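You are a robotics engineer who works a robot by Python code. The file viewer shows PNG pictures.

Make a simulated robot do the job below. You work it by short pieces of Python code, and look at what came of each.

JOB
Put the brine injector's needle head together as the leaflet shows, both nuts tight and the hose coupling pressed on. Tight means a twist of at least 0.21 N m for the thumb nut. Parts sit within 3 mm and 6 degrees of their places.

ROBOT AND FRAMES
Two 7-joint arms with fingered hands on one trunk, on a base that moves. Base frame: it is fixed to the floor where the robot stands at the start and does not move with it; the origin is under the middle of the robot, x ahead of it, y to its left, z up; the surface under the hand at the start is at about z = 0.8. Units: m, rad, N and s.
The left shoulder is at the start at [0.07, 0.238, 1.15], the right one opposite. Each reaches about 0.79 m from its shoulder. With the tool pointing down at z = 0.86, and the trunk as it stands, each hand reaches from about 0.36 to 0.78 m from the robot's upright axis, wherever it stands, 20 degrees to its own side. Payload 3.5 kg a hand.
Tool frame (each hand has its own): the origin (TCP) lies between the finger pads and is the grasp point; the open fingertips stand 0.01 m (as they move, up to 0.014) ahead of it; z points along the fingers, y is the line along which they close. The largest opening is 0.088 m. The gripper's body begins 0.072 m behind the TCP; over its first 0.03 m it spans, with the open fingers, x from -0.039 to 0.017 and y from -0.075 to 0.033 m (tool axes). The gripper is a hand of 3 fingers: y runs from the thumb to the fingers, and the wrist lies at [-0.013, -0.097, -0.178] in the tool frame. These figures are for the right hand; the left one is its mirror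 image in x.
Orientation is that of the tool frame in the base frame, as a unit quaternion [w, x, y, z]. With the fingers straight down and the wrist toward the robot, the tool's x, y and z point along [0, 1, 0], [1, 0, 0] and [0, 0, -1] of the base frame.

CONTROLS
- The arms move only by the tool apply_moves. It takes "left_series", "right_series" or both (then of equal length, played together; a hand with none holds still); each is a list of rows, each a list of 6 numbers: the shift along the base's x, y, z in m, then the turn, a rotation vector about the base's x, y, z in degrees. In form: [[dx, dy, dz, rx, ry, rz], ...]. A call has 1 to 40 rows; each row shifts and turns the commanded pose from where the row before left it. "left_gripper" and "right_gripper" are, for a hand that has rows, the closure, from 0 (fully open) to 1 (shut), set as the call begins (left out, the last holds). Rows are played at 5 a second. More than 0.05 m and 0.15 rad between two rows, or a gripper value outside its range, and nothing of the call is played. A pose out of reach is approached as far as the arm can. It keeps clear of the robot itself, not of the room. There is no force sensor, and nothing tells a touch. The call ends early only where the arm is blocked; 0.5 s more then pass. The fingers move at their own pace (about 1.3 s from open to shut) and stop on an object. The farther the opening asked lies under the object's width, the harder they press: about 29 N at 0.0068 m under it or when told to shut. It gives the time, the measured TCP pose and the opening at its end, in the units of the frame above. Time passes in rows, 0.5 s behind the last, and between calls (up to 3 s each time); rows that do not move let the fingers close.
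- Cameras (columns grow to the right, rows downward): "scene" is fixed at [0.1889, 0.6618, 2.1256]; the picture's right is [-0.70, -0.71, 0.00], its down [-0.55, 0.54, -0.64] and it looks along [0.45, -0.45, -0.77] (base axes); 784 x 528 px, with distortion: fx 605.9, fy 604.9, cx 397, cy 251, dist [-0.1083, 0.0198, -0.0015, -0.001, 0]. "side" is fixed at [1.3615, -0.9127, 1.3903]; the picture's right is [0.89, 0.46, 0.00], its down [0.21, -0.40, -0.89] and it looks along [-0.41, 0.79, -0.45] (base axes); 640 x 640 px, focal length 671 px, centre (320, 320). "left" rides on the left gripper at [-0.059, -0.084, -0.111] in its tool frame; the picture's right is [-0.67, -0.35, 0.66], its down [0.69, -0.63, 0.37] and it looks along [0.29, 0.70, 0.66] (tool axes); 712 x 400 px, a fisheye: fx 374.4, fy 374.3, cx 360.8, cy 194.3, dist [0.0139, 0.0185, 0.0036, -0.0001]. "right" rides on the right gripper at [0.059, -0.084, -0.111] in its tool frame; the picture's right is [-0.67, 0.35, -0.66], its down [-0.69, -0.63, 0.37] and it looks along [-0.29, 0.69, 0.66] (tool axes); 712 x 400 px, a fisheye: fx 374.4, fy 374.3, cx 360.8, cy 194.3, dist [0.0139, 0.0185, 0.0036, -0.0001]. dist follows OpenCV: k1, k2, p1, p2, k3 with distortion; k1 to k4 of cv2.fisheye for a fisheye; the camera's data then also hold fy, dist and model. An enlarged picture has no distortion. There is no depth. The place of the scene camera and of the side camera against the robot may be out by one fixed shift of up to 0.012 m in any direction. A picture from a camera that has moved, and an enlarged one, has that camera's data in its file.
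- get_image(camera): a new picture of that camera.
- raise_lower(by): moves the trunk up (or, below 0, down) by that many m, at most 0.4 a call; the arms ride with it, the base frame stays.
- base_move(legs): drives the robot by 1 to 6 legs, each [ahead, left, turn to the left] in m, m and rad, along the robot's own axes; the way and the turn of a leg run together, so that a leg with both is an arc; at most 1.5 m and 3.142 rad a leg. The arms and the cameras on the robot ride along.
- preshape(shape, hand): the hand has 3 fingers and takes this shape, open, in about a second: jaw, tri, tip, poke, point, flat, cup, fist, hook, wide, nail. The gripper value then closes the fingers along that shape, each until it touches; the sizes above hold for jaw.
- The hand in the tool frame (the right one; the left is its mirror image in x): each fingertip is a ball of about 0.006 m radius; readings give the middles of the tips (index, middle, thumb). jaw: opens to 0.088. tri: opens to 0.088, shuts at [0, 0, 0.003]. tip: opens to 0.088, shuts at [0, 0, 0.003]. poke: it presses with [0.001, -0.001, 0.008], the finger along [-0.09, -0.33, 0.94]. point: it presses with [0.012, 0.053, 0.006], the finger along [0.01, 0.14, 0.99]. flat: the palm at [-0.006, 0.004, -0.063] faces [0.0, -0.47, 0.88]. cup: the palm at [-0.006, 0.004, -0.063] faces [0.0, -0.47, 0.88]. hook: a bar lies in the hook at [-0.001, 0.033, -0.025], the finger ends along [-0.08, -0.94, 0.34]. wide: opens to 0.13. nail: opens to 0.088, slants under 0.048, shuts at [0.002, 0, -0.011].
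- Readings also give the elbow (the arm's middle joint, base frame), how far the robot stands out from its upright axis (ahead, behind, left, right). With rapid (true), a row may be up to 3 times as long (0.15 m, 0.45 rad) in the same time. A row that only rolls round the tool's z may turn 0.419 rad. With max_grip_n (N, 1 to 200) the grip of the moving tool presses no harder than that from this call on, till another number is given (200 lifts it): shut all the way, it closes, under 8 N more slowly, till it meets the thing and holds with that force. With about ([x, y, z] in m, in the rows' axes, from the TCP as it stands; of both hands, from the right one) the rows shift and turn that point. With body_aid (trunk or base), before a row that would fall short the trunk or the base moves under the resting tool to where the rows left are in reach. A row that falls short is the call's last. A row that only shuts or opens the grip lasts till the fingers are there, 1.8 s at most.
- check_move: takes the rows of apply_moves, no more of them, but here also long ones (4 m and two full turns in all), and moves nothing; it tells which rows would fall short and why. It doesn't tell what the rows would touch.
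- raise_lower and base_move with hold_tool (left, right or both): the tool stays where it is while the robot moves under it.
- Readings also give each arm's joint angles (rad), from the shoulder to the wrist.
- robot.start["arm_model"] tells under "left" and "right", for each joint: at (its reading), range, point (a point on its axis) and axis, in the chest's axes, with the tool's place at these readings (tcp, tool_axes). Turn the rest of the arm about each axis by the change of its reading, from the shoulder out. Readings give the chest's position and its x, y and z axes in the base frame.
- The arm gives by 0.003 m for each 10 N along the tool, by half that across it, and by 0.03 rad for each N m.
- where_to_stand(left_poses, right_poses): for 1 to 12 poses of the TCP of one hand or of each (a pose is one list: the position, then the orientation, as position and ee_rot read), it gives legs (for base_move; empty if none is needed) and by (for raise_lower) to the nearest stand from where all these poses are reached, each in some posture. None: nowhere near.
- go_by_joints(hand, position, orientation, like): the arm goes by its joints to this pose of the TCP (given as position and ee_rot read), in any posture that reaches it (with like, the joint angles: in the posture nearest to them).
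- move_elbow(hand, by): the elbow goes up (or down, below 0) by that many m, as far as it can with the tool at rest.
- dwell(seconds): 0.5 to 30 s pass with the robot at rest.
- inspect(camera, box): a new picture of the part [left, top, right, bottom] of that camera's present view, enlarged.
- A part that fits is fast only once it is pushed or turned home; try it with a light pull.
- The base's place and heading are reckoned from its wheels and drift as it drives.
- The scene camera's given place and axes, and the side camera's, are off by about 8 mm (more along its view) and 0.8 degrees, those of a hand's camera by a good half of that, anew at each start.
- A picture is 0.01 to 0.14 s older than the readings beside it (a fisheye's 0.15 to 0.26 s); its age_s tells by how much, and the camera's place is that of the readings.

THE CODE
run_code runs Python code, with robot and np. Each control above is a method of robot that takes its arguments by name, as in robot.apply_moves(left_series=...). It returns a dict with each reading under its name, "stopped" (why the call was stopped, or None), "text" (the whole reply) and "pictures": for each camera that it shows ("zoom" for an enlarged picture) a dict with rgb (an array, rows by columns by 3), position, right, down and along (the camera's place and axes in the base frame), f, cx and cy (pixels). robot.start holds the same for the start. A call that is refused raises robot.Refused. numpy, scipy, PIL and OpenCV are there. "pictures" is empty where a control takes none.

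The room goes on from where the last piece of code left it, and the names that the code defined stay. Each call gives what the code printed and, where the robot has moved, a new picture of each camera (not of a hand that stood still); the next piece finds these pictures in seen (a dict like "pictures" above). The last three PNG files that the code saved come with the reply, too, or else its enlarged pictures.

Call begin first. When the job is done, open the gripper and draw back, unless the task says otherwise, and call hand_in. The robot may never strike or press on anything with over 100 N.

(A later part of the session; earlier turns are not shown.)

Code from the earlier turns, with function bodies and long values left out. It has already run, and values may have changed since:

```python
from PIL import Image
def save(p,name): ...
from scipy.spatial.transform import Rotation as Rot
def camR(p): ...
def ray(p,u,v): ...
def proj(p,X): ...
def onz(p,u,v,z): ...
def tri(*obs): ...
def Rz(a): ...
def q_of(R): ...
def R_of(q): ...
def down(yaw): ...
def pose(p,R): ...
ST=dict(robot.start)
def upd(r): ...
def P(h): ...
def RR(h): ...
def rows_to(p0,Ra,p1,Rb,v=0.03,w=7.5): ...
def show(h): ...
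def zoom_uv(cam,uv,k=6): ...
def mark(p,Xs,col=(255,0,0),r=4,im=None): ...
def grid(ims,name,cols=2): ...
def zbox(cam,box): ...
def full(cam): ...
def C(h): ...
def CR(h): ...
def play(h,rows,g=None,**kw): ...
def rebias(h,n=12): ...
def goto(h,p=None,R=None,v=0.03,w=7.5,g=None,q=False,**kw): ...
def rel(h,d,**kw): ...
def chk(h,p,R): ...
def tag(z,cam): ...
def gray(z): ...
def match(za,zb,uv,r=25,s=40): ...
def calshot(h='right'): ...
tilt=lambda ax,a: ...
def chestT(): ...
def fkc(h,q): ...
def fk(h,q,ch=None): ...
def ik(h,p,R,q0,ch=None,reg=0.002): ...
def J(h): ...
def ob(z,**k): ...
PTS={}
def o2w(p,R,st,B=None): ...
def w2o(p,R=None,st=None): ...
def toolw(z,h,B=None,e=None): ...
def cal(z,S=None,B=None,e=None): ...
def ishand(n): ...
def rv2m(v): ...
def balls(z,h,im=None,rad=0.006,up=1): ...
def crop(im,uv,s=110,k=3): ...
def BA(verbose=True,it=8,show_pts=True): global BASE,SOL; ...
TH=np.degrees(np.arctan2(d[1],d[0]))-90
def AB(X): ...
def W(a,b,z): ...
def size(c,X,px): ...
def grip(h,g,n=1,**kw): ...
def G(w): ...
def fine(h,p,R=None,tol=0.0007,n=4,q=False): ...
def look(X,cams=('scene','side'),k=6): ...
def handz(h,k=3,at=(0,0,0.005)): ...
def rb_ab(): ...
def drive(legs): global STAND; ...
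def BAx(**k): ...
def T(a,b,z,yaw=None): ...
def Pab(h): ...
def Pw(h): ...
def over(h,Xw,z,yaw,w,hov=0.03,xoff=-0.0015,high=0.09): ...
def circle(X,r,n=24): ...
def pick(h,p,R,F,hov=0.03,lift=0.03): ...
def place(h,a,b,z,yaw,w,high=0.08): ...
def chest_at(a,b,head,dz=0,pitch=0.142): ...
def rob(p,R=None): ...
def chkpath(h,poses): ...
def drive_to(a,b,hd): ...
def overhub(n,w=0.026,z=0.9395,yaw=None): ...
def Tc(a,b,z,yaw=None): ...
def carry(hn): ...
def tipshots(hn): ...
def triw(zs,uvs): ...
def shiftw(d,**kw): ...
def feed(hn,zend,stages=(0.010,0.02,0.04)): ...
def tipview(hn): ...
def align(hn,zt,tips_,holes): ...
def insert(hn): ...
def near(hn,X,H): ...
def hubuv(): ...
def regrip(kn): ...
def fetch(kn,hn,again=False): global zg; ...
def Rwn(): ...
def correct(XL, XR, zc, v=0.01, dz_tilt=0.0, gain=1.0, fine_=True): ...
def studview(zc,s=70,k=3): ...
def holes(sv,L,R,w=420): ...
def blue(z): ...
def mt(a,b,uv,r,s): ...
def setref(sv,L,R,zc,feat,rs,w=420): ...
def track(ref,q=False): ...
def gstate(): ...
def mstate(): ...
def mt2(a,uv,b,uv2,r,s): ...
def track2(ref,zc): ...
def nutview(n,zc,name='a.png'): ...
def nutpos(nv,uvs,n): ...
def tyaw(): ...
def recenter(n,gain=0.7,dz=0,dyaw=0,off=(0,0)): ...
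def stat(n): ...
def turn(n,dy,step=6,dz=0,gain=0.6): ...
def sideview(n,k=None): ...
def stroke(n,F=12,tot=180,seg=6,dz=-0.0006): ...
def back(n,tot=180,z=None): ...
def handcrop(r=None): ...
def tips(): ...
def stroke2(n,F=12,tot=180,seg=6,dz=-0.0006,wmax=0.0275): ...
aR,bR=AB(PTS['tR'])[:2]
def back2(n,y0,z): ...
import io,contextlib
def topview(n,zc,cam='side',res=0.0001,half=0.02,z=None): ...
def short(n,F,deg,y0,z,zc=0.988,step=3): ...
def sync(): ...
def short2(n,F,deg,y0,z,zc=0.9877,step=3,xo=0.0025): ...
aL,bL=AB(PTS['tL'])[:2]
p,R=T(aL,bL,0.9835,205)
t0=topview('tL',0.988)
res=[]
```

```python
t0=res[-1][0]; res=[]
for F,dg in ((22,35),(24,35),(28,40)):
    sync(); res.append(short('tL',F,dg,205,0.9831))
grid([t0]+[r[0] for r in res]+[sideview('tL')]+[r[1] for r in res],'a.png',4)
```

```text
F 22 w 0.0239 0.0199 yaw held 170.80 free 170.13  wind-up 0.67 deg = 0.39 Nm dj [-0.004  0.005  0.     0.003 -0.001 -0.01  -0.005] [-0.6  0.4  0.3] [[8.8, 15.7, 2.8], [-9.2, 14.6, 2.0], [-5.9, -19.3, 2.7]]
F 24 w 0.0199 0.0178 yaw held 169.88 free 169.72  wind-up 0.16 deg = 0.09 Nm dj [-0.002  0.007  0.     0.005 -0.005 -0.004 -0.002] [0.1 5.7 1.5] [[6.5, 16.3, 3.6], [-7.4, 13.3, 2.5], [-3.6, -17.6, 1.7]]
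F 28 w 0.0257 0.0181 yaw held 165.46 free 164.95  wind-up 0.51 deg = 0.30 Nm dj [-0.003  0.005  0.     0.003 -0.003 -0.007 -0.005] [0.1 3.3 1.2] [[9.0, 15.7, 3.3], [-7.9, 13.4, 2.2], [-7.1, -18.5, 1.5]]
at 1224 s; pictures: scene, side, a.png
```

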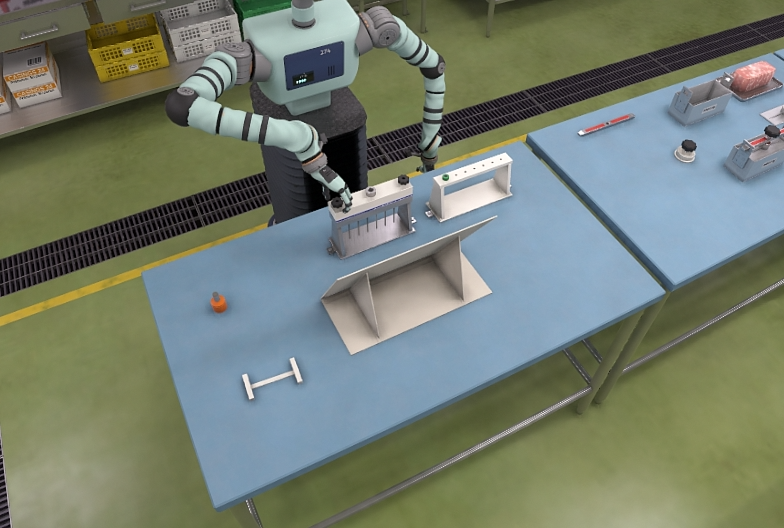

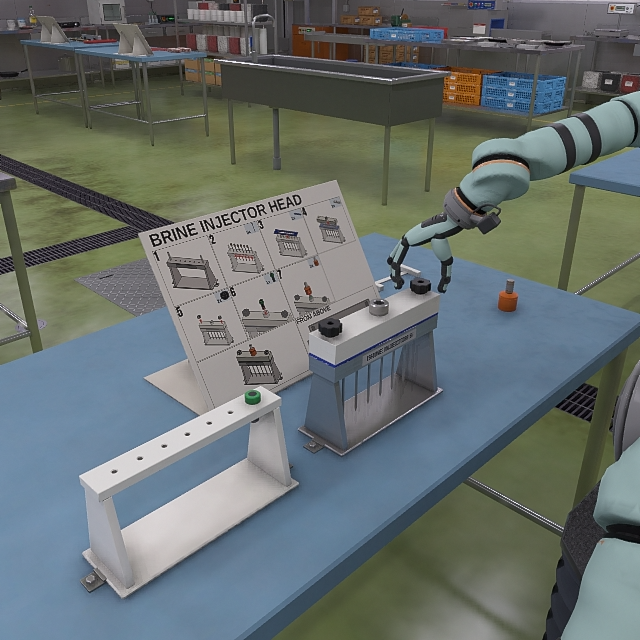

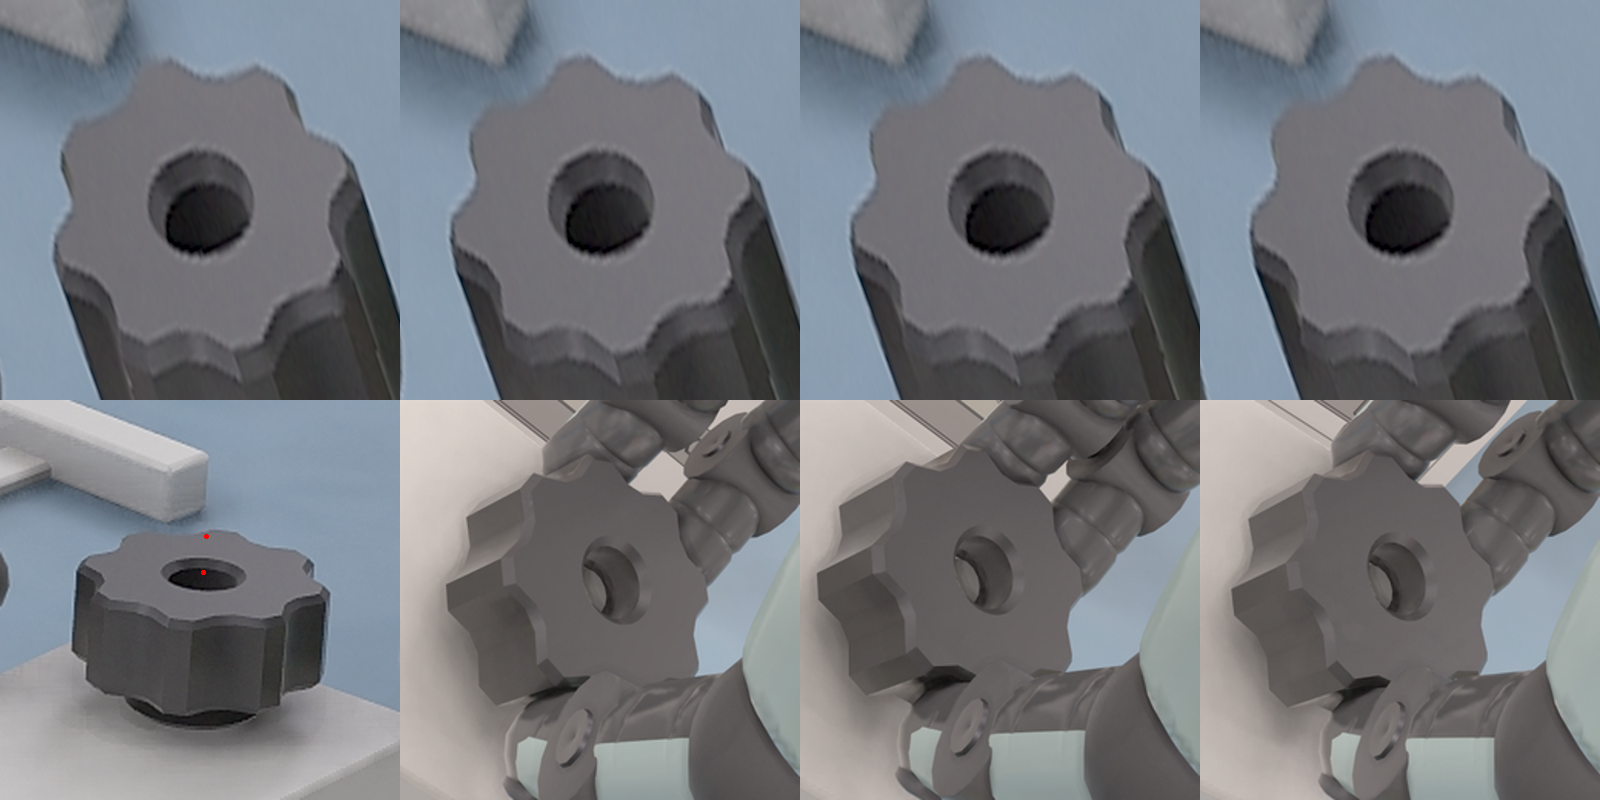

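```python
t0=res[-1][0]; res=[]
for i in range(2): res.append(short2('tL',30,50,205,0.9830,zc=0.988))
grid([t0]+[r[0] for r in res]+[sideview('tL')]+[r[1] for r in res],'a.png',3)
```

```text
F 30 w 0.0221 0.0172 yaw held 155.46 free 155.31  wind-up 0.15 deg = 0.09 Nm hand off in tool [-3.6  2.3 -0.1] [[7.9, 16.3, 2.5], [-7.3, 11.3, 1.2], [-9.1, -15.2, 0.0]]
F 30 w 0.0212 0.0138 yaw held 155.21 free 154.95  wind-up 0.26 deg = 0.15 Nm hand off in tool [5.7 6.6 0.5] [[6.9, 7.3, 0.7], [-11.1, 11.2, 1.3], [14.2, 11.2, -9.1]]
right g 1.0 w 0.0212 [[0.0077, 0.0172, 0.0031], [-0.0085, 0.017, 0.003], [-0.0001, -0.0193, 0.002]]
!! off command [-8.3  1.8 -2.  -0.2  0.2  0.1] 
right g 0.40909090909090906 w 0.0518 [[0.0064, 0.0318, 0.0029], [-0.0073, 0.0321, 0.0028], [0.0003, -0.0328, 0.0017]]
right g 0.40909090909090906 w 0.0518 [[0.0064, 0.0318, 0.0029], [-0.0073, 0.0321, 0.0028], [0.0003, -0.0328, 0.0017]]
yaw 180.1 off [ 1.  -1.7  1.4] P-C [ 0.8 -1.3  0.4] rot [ 0.  -0.2  0.1] w 0.0518
yaw 205.1 off [-0.9 -1.4  1.1] P-C [-0.6 -2.1  0.1] rot [ 0.2 -0.4  0.1] w 0.0518

Traceback (most recent call last):
  File "code121", line 2, in <module>
    for i in range(2): res.append(short2('tL',30,50,205,0.9830,zc=0.988))
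                                  ~~~~~~^^^^^^^^^^^^^^^^^^^^^^^^^^^^^^^^
  File "code118", line 14, in short2
    if r.get('bad') or not ok: print(buf.getvalue()); raise RuntimeError
                                                      ^^^^^^^^^^^^^^^^^^
RuntimeError
at 1245 s; pictures: scene, side, 1577_zoom.png, 1582_zoom.png, 1585_zoom.png
```

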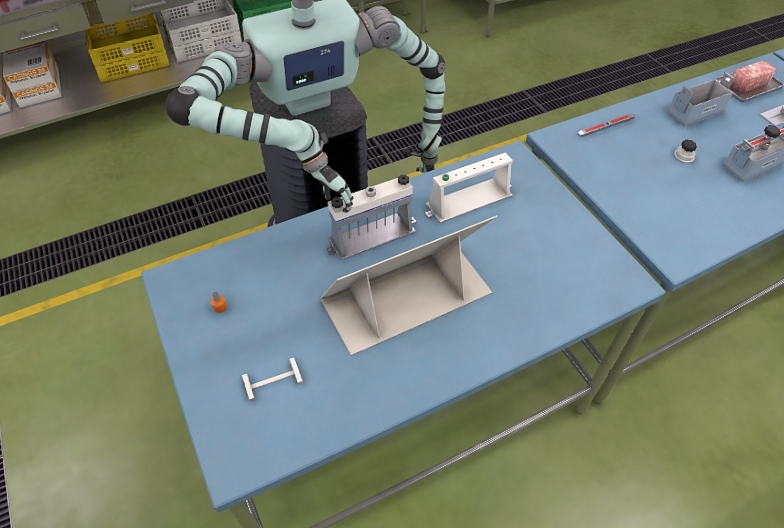

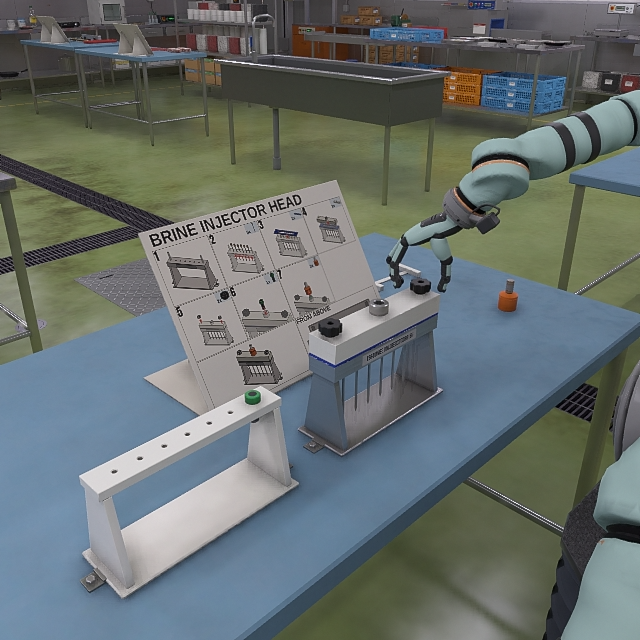

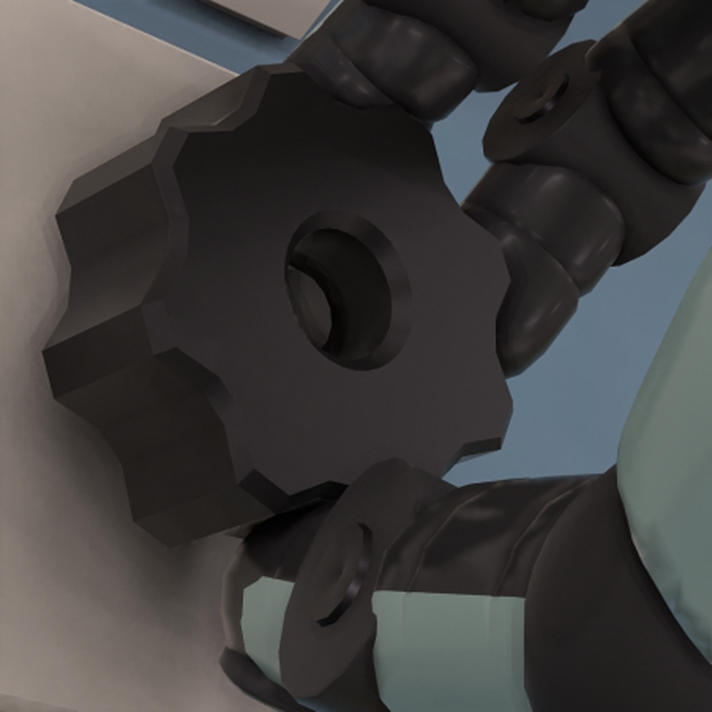

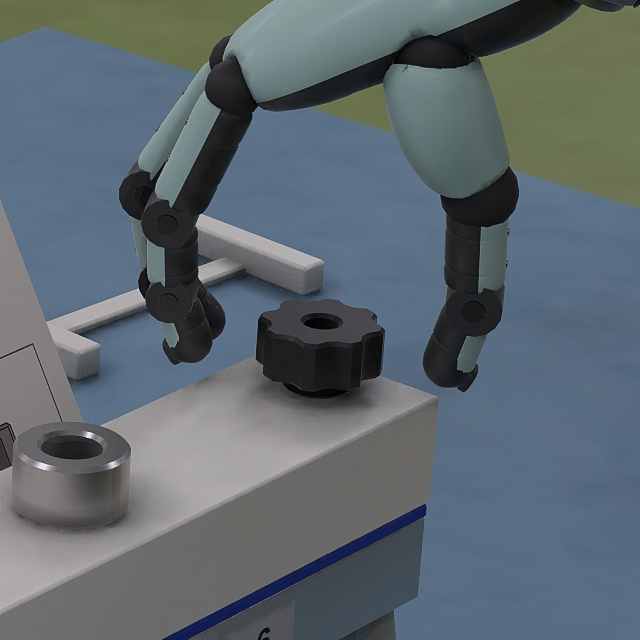

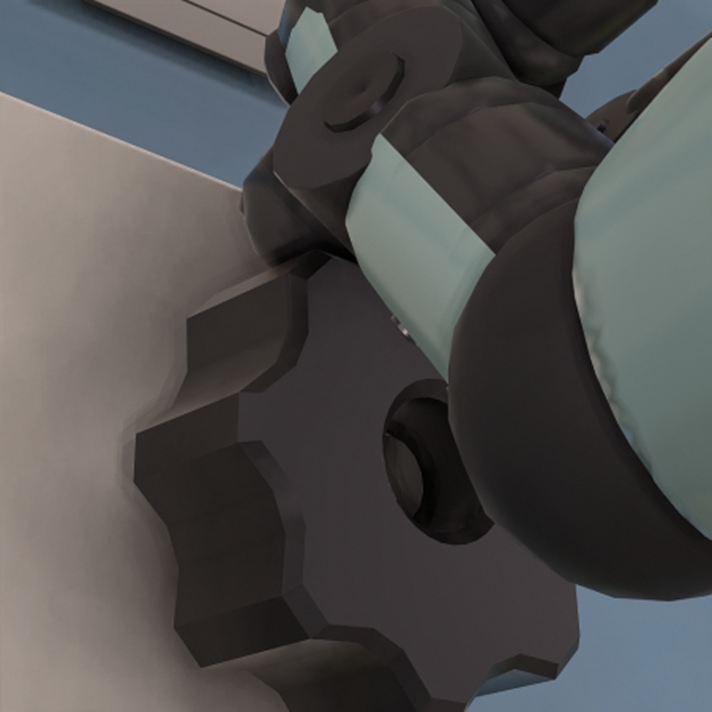

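```python
t2=topview('tL',0.988)
sync(); rel('right',[0,0,0.07],v=0.015,q=True)
grid([t0,res[0][0],t2,topview('tR',0.9877)],'a.png',4)
print(ST['right_fingertips'],AB(PTS['fT']),AB(PTS['bC']))
```

```text
[[0.0064, 0.0318, 0.0029], [-0.0073, 0.0321, 0.0028], [0.0003, -0.0328, 0.0017]] [ 1.0411 -0.0214  0.9397] [1.0422 0.2129 0.9869]
at 1246 s; pictures: scene, right, side, a.png
```

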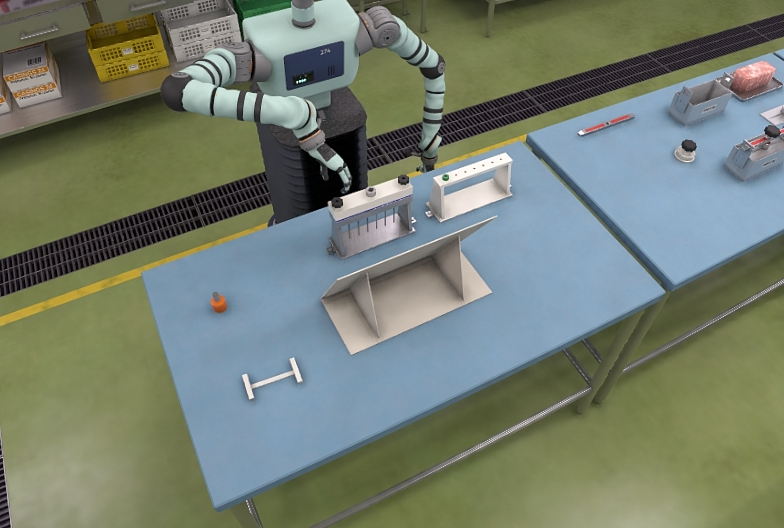

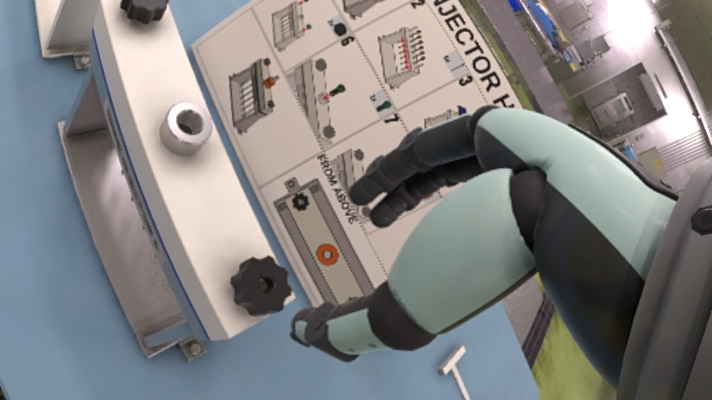

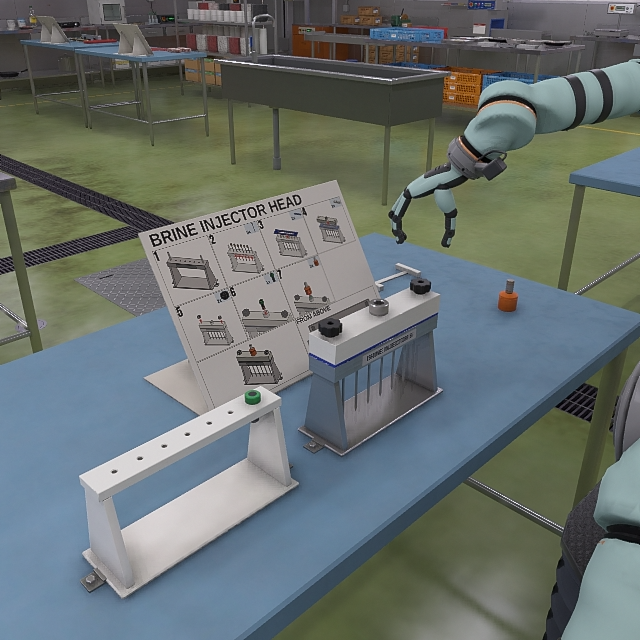

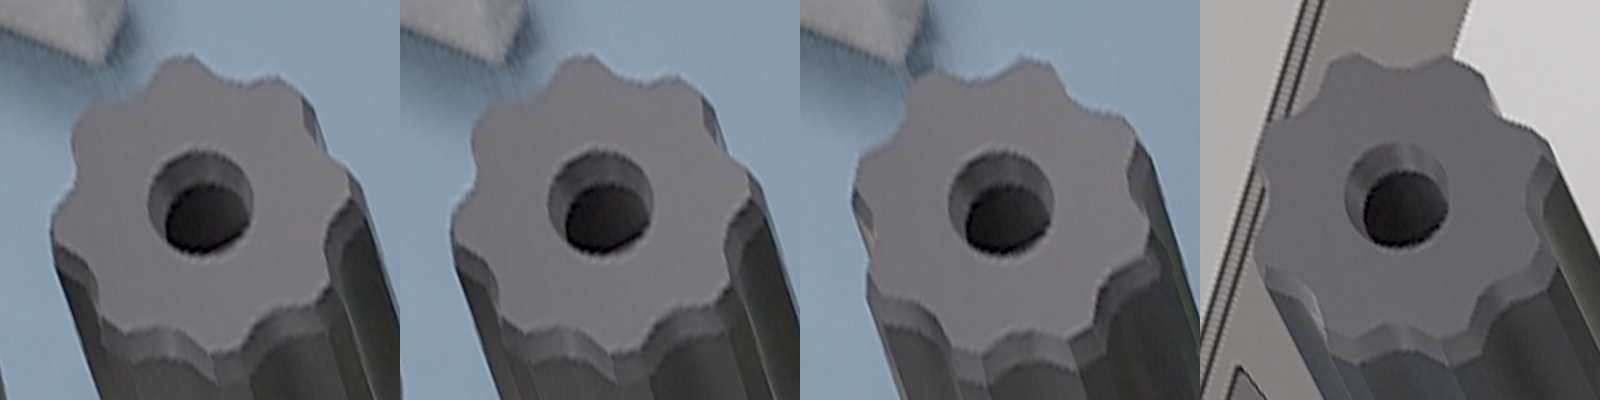

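```python
import cv2
def boreshift(a,b):
    A=np.asarray(a.convert('L')).astype('float32')[135:275,130:270];B=np.asarray(b.convert('L')).astype('float32')[135:275,130:270]
    M=np.eye(2,3,dtype='float32'); cc,M=cv2.findTransformECC(A,B,M,cv2.MOTION_TRANSLATION,(3,100,1e-6)); return np.round(M[:,2],2),round(cc,3)
print(boreshift(t0,res[0][0]),boreshift(t0,t2),boreshift(t2,topview('tL',0.988)))
print('if 0.1 mm lower:',boreshift(topview('tL',0.988),topview('tL',0.9881)))
```

```text
(array([0.02, 0.  ], dtype=float32), 0.999) (array([0.26, 0.62], dtype=float32), 0.995) (array([-0.01,  0.12], dtype=float32), 0.997)
if 0.1 mm lower: (array([0.68, 2.28], dtype=float32), 0.997)
at 1246 s; pictures: 1595_zoom.png, 1596_zoom.png, 1597_zoom.png
```

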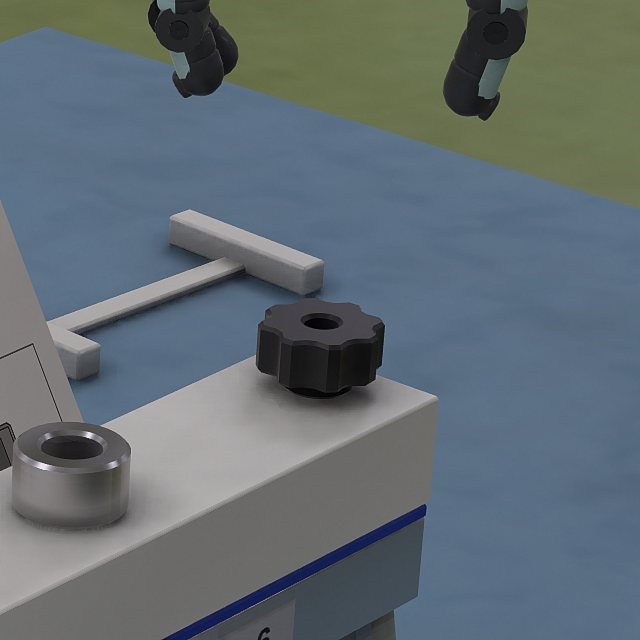

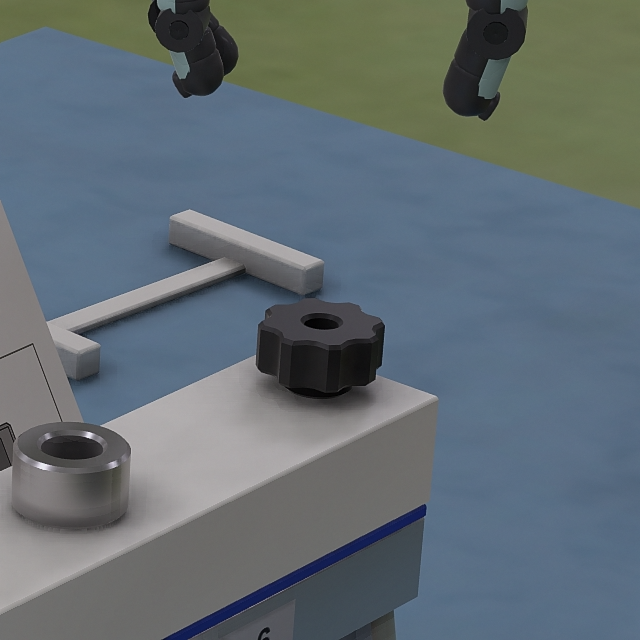

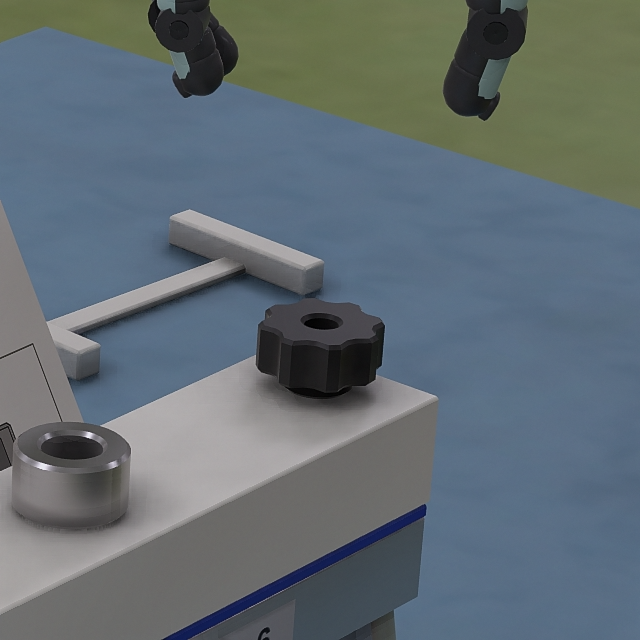

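```python
sync()
p,R=T(aL,bL,1.0,205); goto('right',p,R,v=0.01,q=True); fine('right',p,R,tol=0.001)
p,R=T(aL,bL,0.9832,205); rel('right',[0,0,-0.0168],v=0.006,q=True); fine('right',p,R,tol=0.001); stat('tL')
sync(); r1=short('tL',22,30,205,0.9835)
sync(); rel('right',[0,0,0.07],v=0.015,q=True)
grid([t2,r1[0],r1[1]],'a.png',3)
print(boreshift(t2,r1[0]))
```

```text
fine right [0.1 0.7 0.8] iters 2
fine right [ 0.7 -0.4 -0.5] iters 0
yaw 205.0 off [ 0.8 -0.2  1.1] P-C [ 1.2 -0.9 -1.1] rot [-0.3  0.1  0. ] w 0.0518
F 22 w 0.0248 0.0212 yaw held 175.44 free 175.03  wind-up 0.41 deg = 0.24 Nm dj [-0.003  0.005  0.     0.003 -0.002 -0.011 -0.005] [-0.5  0.5  1.7] [[7.5, 16.8, 2.3], [-9.0, 15.8, 3.3], [-5.0, -18.0, 2.0]]
(array([-0.01,  0.02], dtype=float32), 0.999)
at 1260 s; pictures: scene, side, a.png
```

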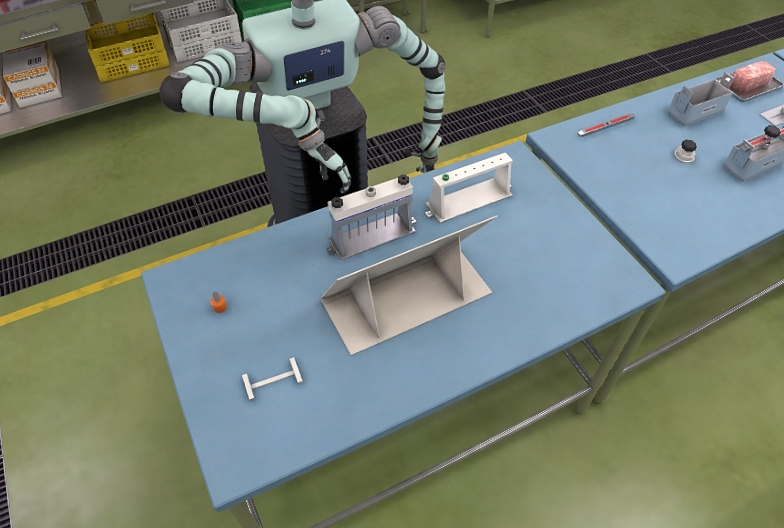

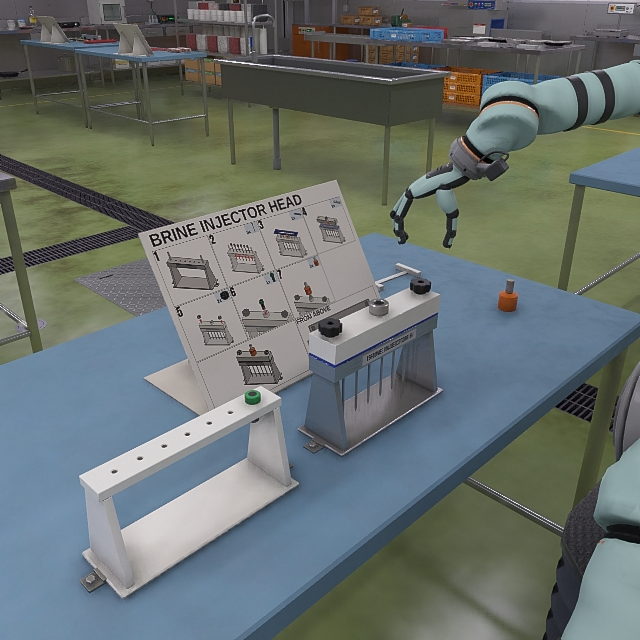

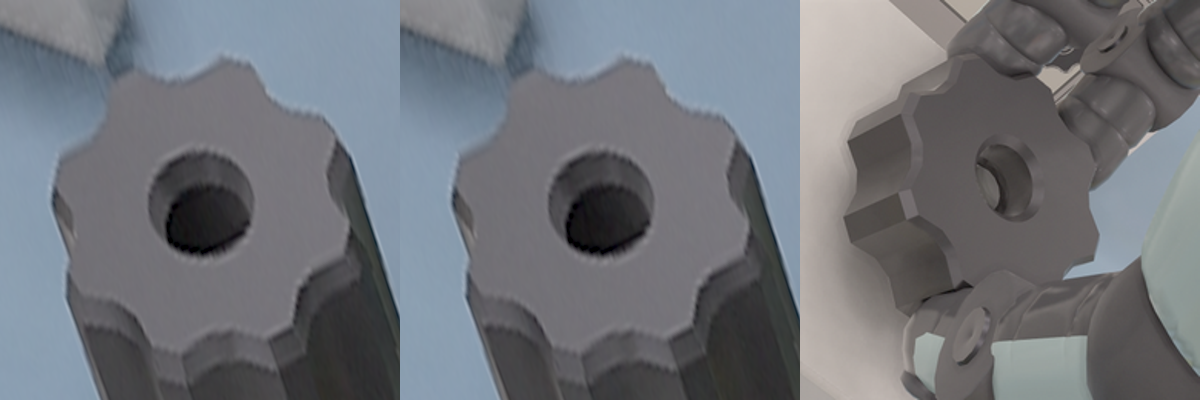

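```python
sync()
goto('right',*T(aR,bR,1.04,220),v=0.02,q=True)
tb=topview('tR',0.9877)
p,R=T(aR,bR,1.0,220); goto('right',p,R,v=0.01,q=True); fine('right',p,R,tol=0.001)
p,R=T(aR,bR,0.9832,220); rel('right',[0,0,-0.0168],v=0.006,q=True); fine('right',p,R,tol=0.001); stat('tR')
sync(); r1=short('tR',22,32,220,0.9835,zc=0.9877)
sync(); rel('right',[0,0,0.06],v=0.015,q=True)
grid([tb,r1[0],r1[1]],'a.png',3)
print(boreshift(tb,r1[0]))
af,bf=AB(PTS['fT'])[:2]
for y in (200,210,220,230,240):
    print(y,chkpath('right',[T(af,bf,1.04,y),T(af,bf,0.937,y)])[:150])
```

```text
fine right [-0.6 -0.6 -0.8] iters 0
fine right [ 0.4 -0.5 -0.1] iters 3
yaw 220.0 off [ 0.5 -0.4  1.6] P-C [-2.4 -1.6 -1.1] rot [-0. -0. -0.] w 0.0518
F 22 w 0.0219 0.0204 yaw held 188.35 free 187.94  wind-up 0.41 deg = 0.24 Nm dj [-0.002  0.005 -0.002  0.003 -0.004 -0.007 -0.002] [0.3 0.5 1.2] [[7.5, 16.9, 4.0], [-7.8, 16.2, 1.5], [-4.4, -18.1, 1.8]]
(array([ 0.16, -0.21], dtype=float32), 0.987)
200 every row is in reach
right fingertips at the last pose, as now bent (base frame): [[1.005, -0.356, 0.934], [1.005, -0.342, 0.934], [1.07, -0.345, 0.9
210 every row is in reach
right fingertips at the last pose, as now bent (base frame): [[1.007, -0.361, 0.934], [1.004, -0.347, 0.934], [1.069, -0.339, 0.
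220 every row is in reach
right fingertips at the last pose, as now bent (base frame): [[1.01, -0.366, 0.934], [1.005, -0.353, 0.933], [1.067, -0.334, 0.9
230 right hand would fall short: row 1 (row 1: joint 7 at its end (1 is at the shoulder); short by 0.009 m and 0.017 rad; another posture of the arm reach
240 right hand would fall short: row 1, 2 (row 1: joint 7 at its end (1 is at the shoulder); short by 0.053 m and 0.14 rad; another posture of the arm rea
at 1278 s; pictures: scene, right, side, a.png
```

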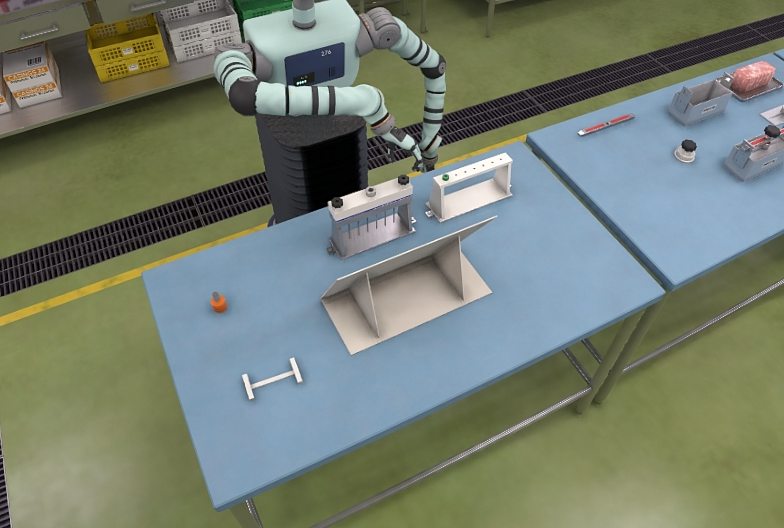

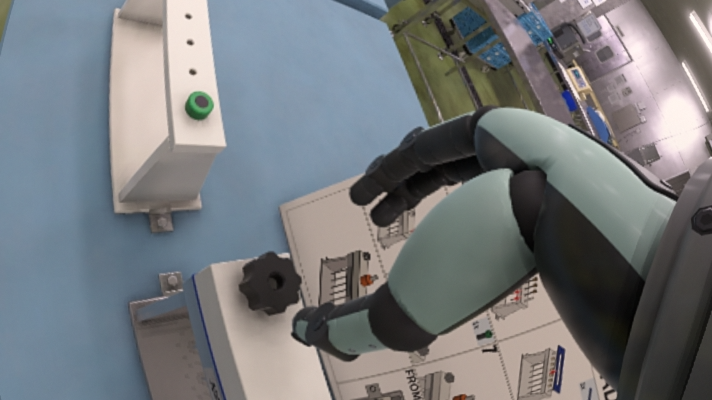

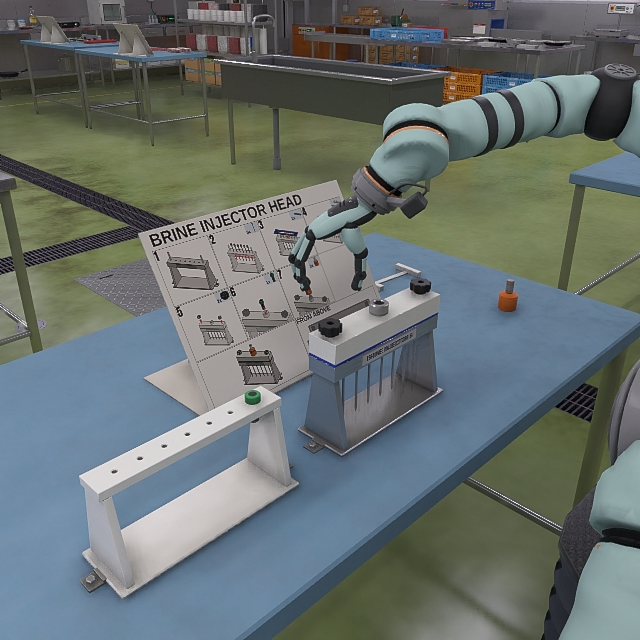

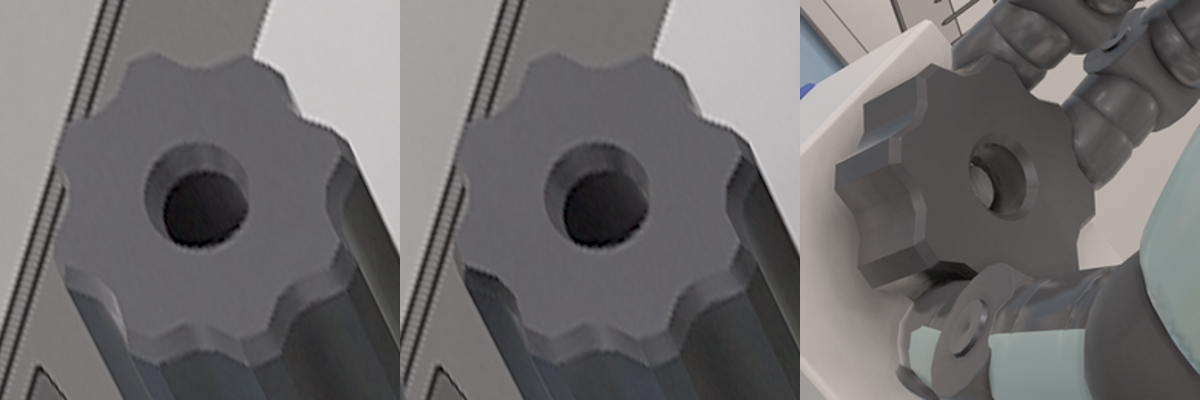

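```python
goto('right',*T(af,bf+0.02,1.05,210),v=0.02,q=True)
za=zbox('side',[190,270,350,400])
zf=look(PTS['fT']-[0,0,0.015],('side',))[0]
zh=zoom_uv('right',proj(cal(tag(robot.get_image(camera='right')['pictures']['right'],'right')),PTS['fT']),5) if False else handz('right',2)
grid([Image.fromarray(np.asarray(z['rgb']).astype('uint8')).resize((640,640)) for z in (za,zf)],'a.png',2)
```

```text
at 1279 s; pictures: scene, right, side, a.png
```

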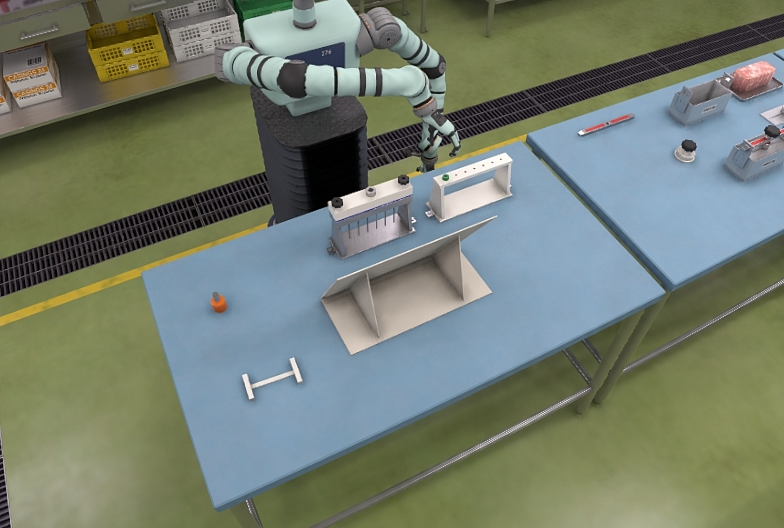

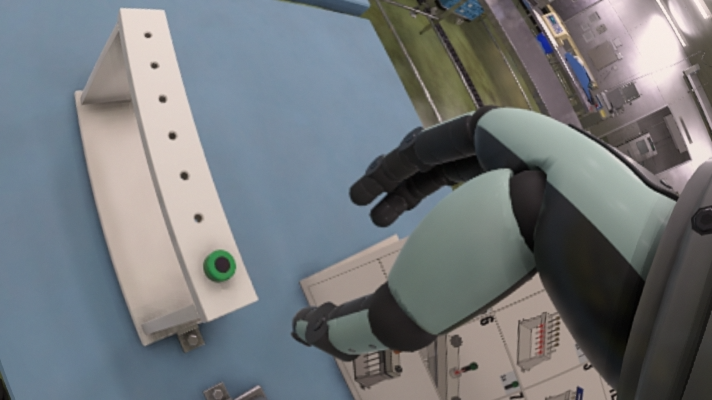

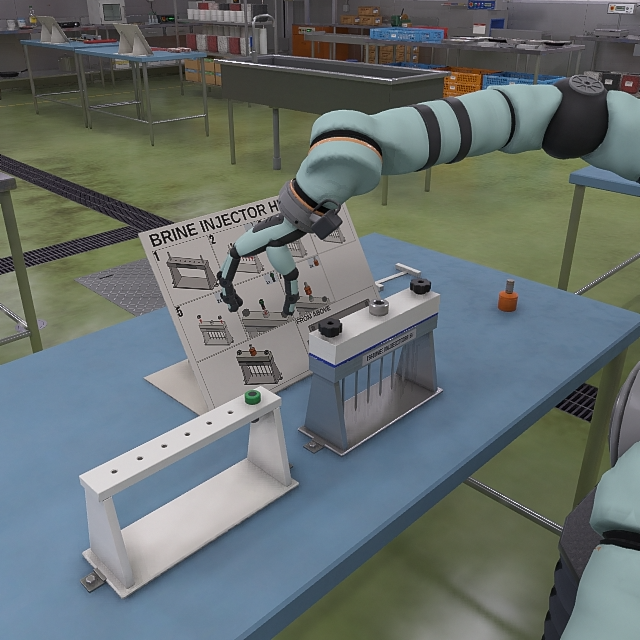

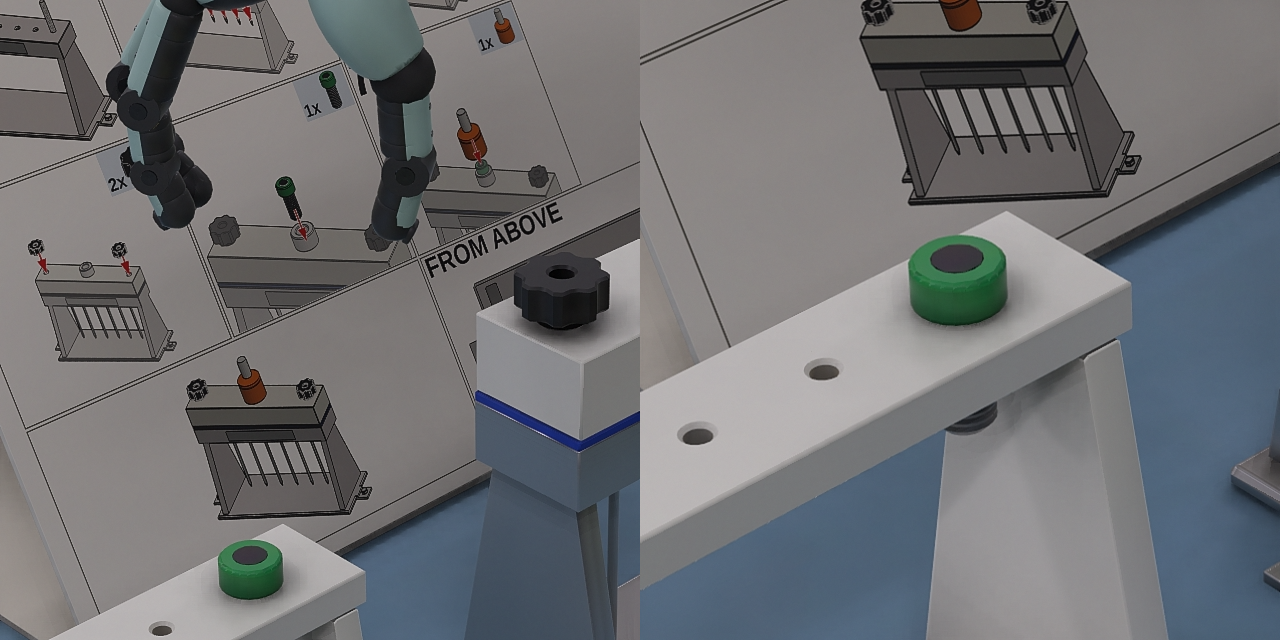

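```python
sync()
pF,RF=over('right',PTS['fT'],0.9385,212,0.040,xoff=0,hov=0.02,high=0.08)
nv=nutview('fT',0.9397)
```

```text
fine right [-0.2 -0.  -0.4] iters 2
at 1282 s; pictures: scene, right, side, a.png
```

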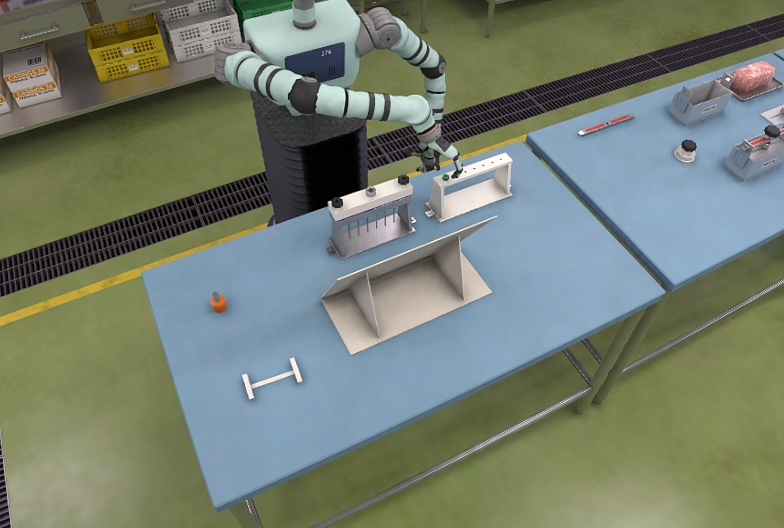

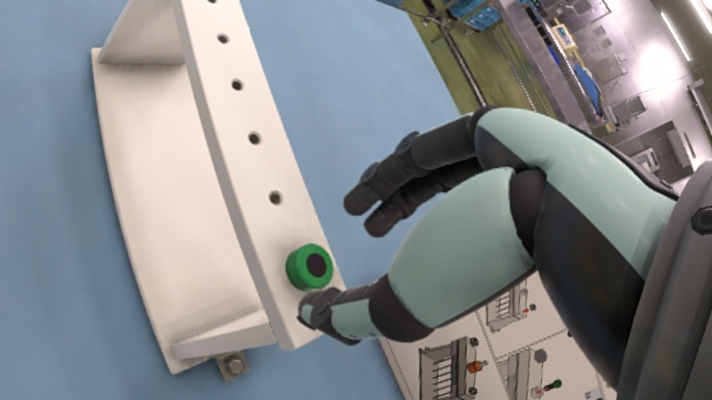

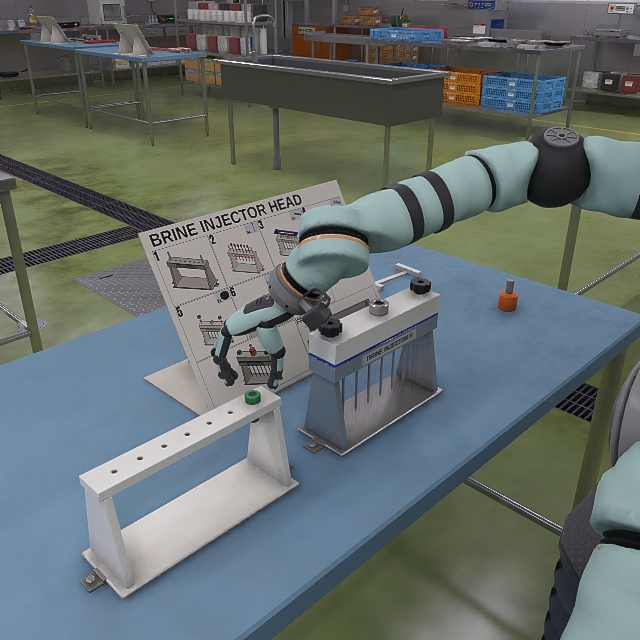

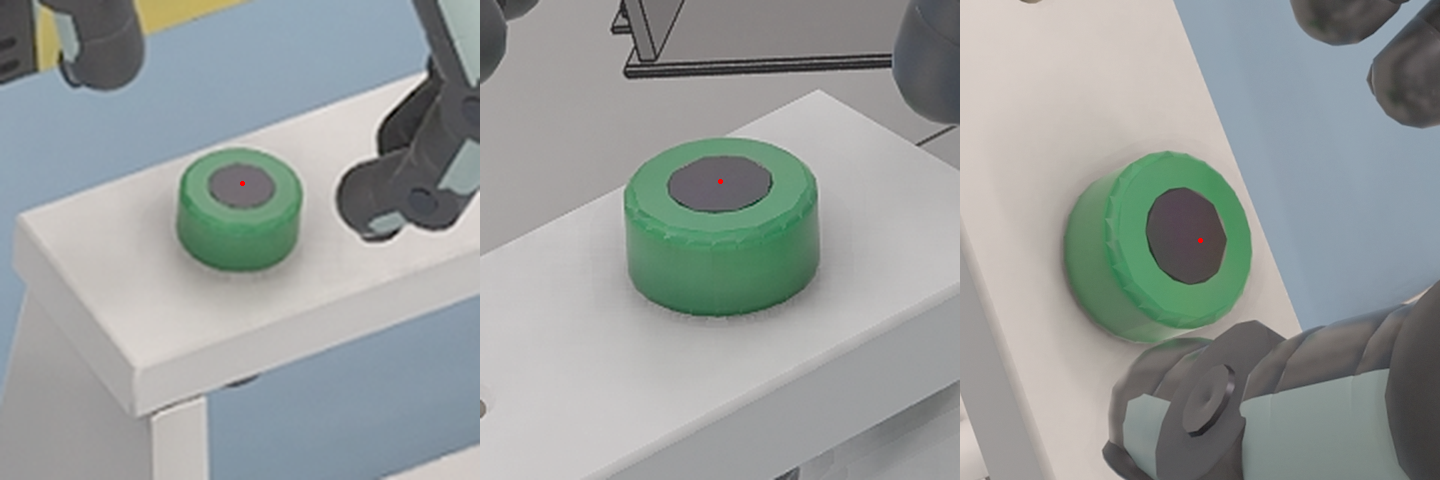

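```python
X=nutpos(nv,[(242,187),(720,184),(1186,235)],'fT')
Xh=PTS['fT'].copy()
# where the hand camera alone puts the head
c=cal(nv[2]); uv=nv[2]['off']+np.array([1186-960,235]); d=np.array(c['along'])+np.array(c['right'])*(uv[0]-c['cx'])/c['f']+np.array(c['down'])*(uv[1]-c['cy'])/c['f']
o=np.array(c['position']); Xc=o+d*(0.9395-o[2])/d[2]; print('hand cam',np.round(AB(Xc-PTS['fT'])*1e3,1))
Xg=0.5*(Xc+X); pF,RF=w2o(np.r_[Xg[:2],0.9385],down(212+TH))
rel('right',(pF-P('right'))*[1,1,0]+[0,0,-0.012],v=0.006,q=True)
rel('right',(pF-P('right'))*[0.7,0.7,1],v=0.004,q=True); fine('right',pF,RF,tol=0.0008,n=3)
grip('right',1.0,3,max_grip_n=10); zF=Pw('right')[2]; print(Pab('right'))
nv=nutview('fT',0.9397)
```

```text
rel to stud top mm [ 0.3 -0.5 -0.8] [0.0005, 0.0008, 0.0008] in tool [ 0.7 -0.3 19.2]
hand cam [ 1.5 -1.2 -0.2]
fine right [ 0.9 -0.2 -1. ] iters 2
right g 1.0 w 0.0189 [[0.0074, 0.0106, 0.0038], [-0.0067, 0.0197, 0.0035], [0.0, -0.0166, 0.0025]]
[ 1.0414 -0.0221  0.9383]
at 1288 s; pictures: scene, right, side, a.png
```

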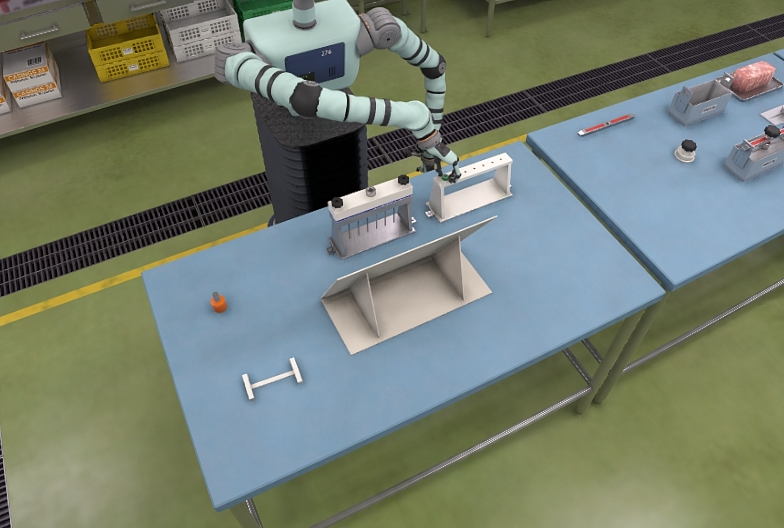

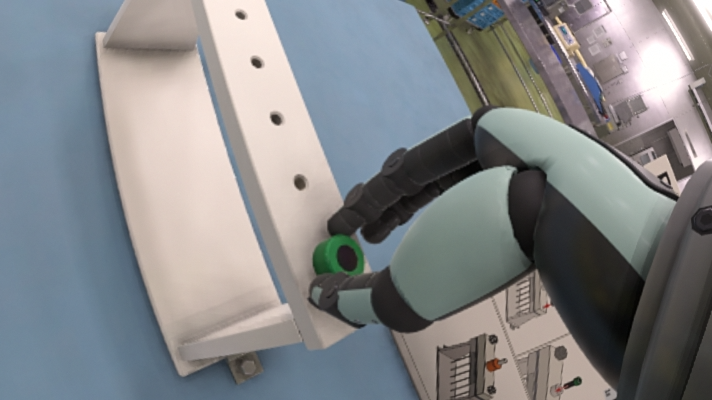

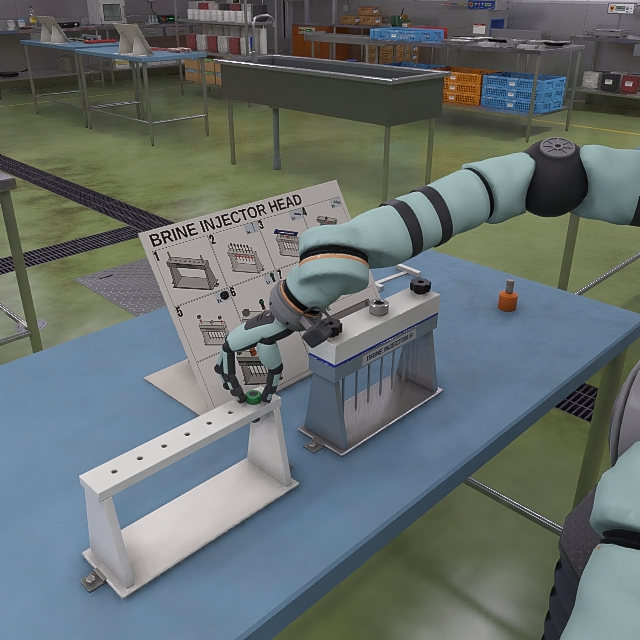

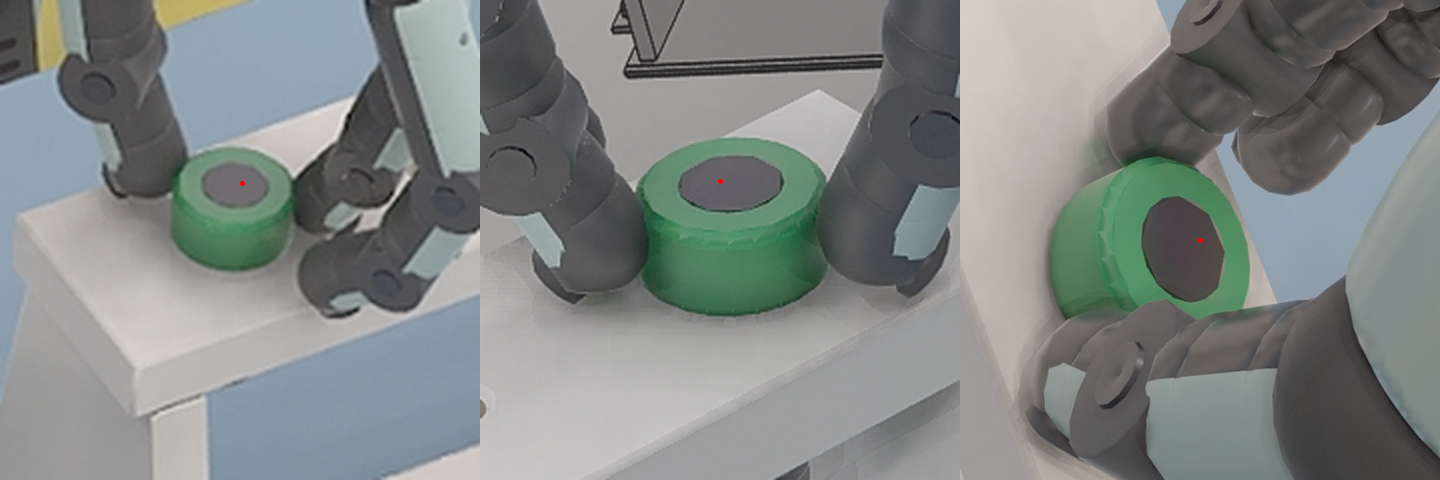

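```python
grip('right',G(0.034),1)
Xg=PTS['fT']+(W(0.001,-0.0002,0)-W(0,0,0)); pF,RF=w2o(np.r_[Xg[:2],0.9395],down(212+TH))
fine('right',pF,RF,tol=0.0006,n=4); print(Pab('right'))
grip('right',1.0,3,max_grip_n=10); zF=Pw('right')[2]; print(Pab('right'))
nv=nutview('fT',0.9397)
```

```text
right g 0.6136363636363635 w 0.0351 [[0.007, 0.0238, 0.0038], [-0.0072, 0.024, 0.0024], [0.0001, -0.0235, 0.0019]]
fine right [-0.4  0.3 -0.1] iters 2
[ 1.0416 -0.0215  0.9394]
right g 1.0 w 0.0129 [[0.007, 0.0101, 0.0039], [-0.0083, 0.0116, 0.0027], [0.0004, -0.0148, 0.0025]]
[ 1.0417 -0.0215  0.9395]
at 1293 s; pictures: scene, right, side, a.png
```

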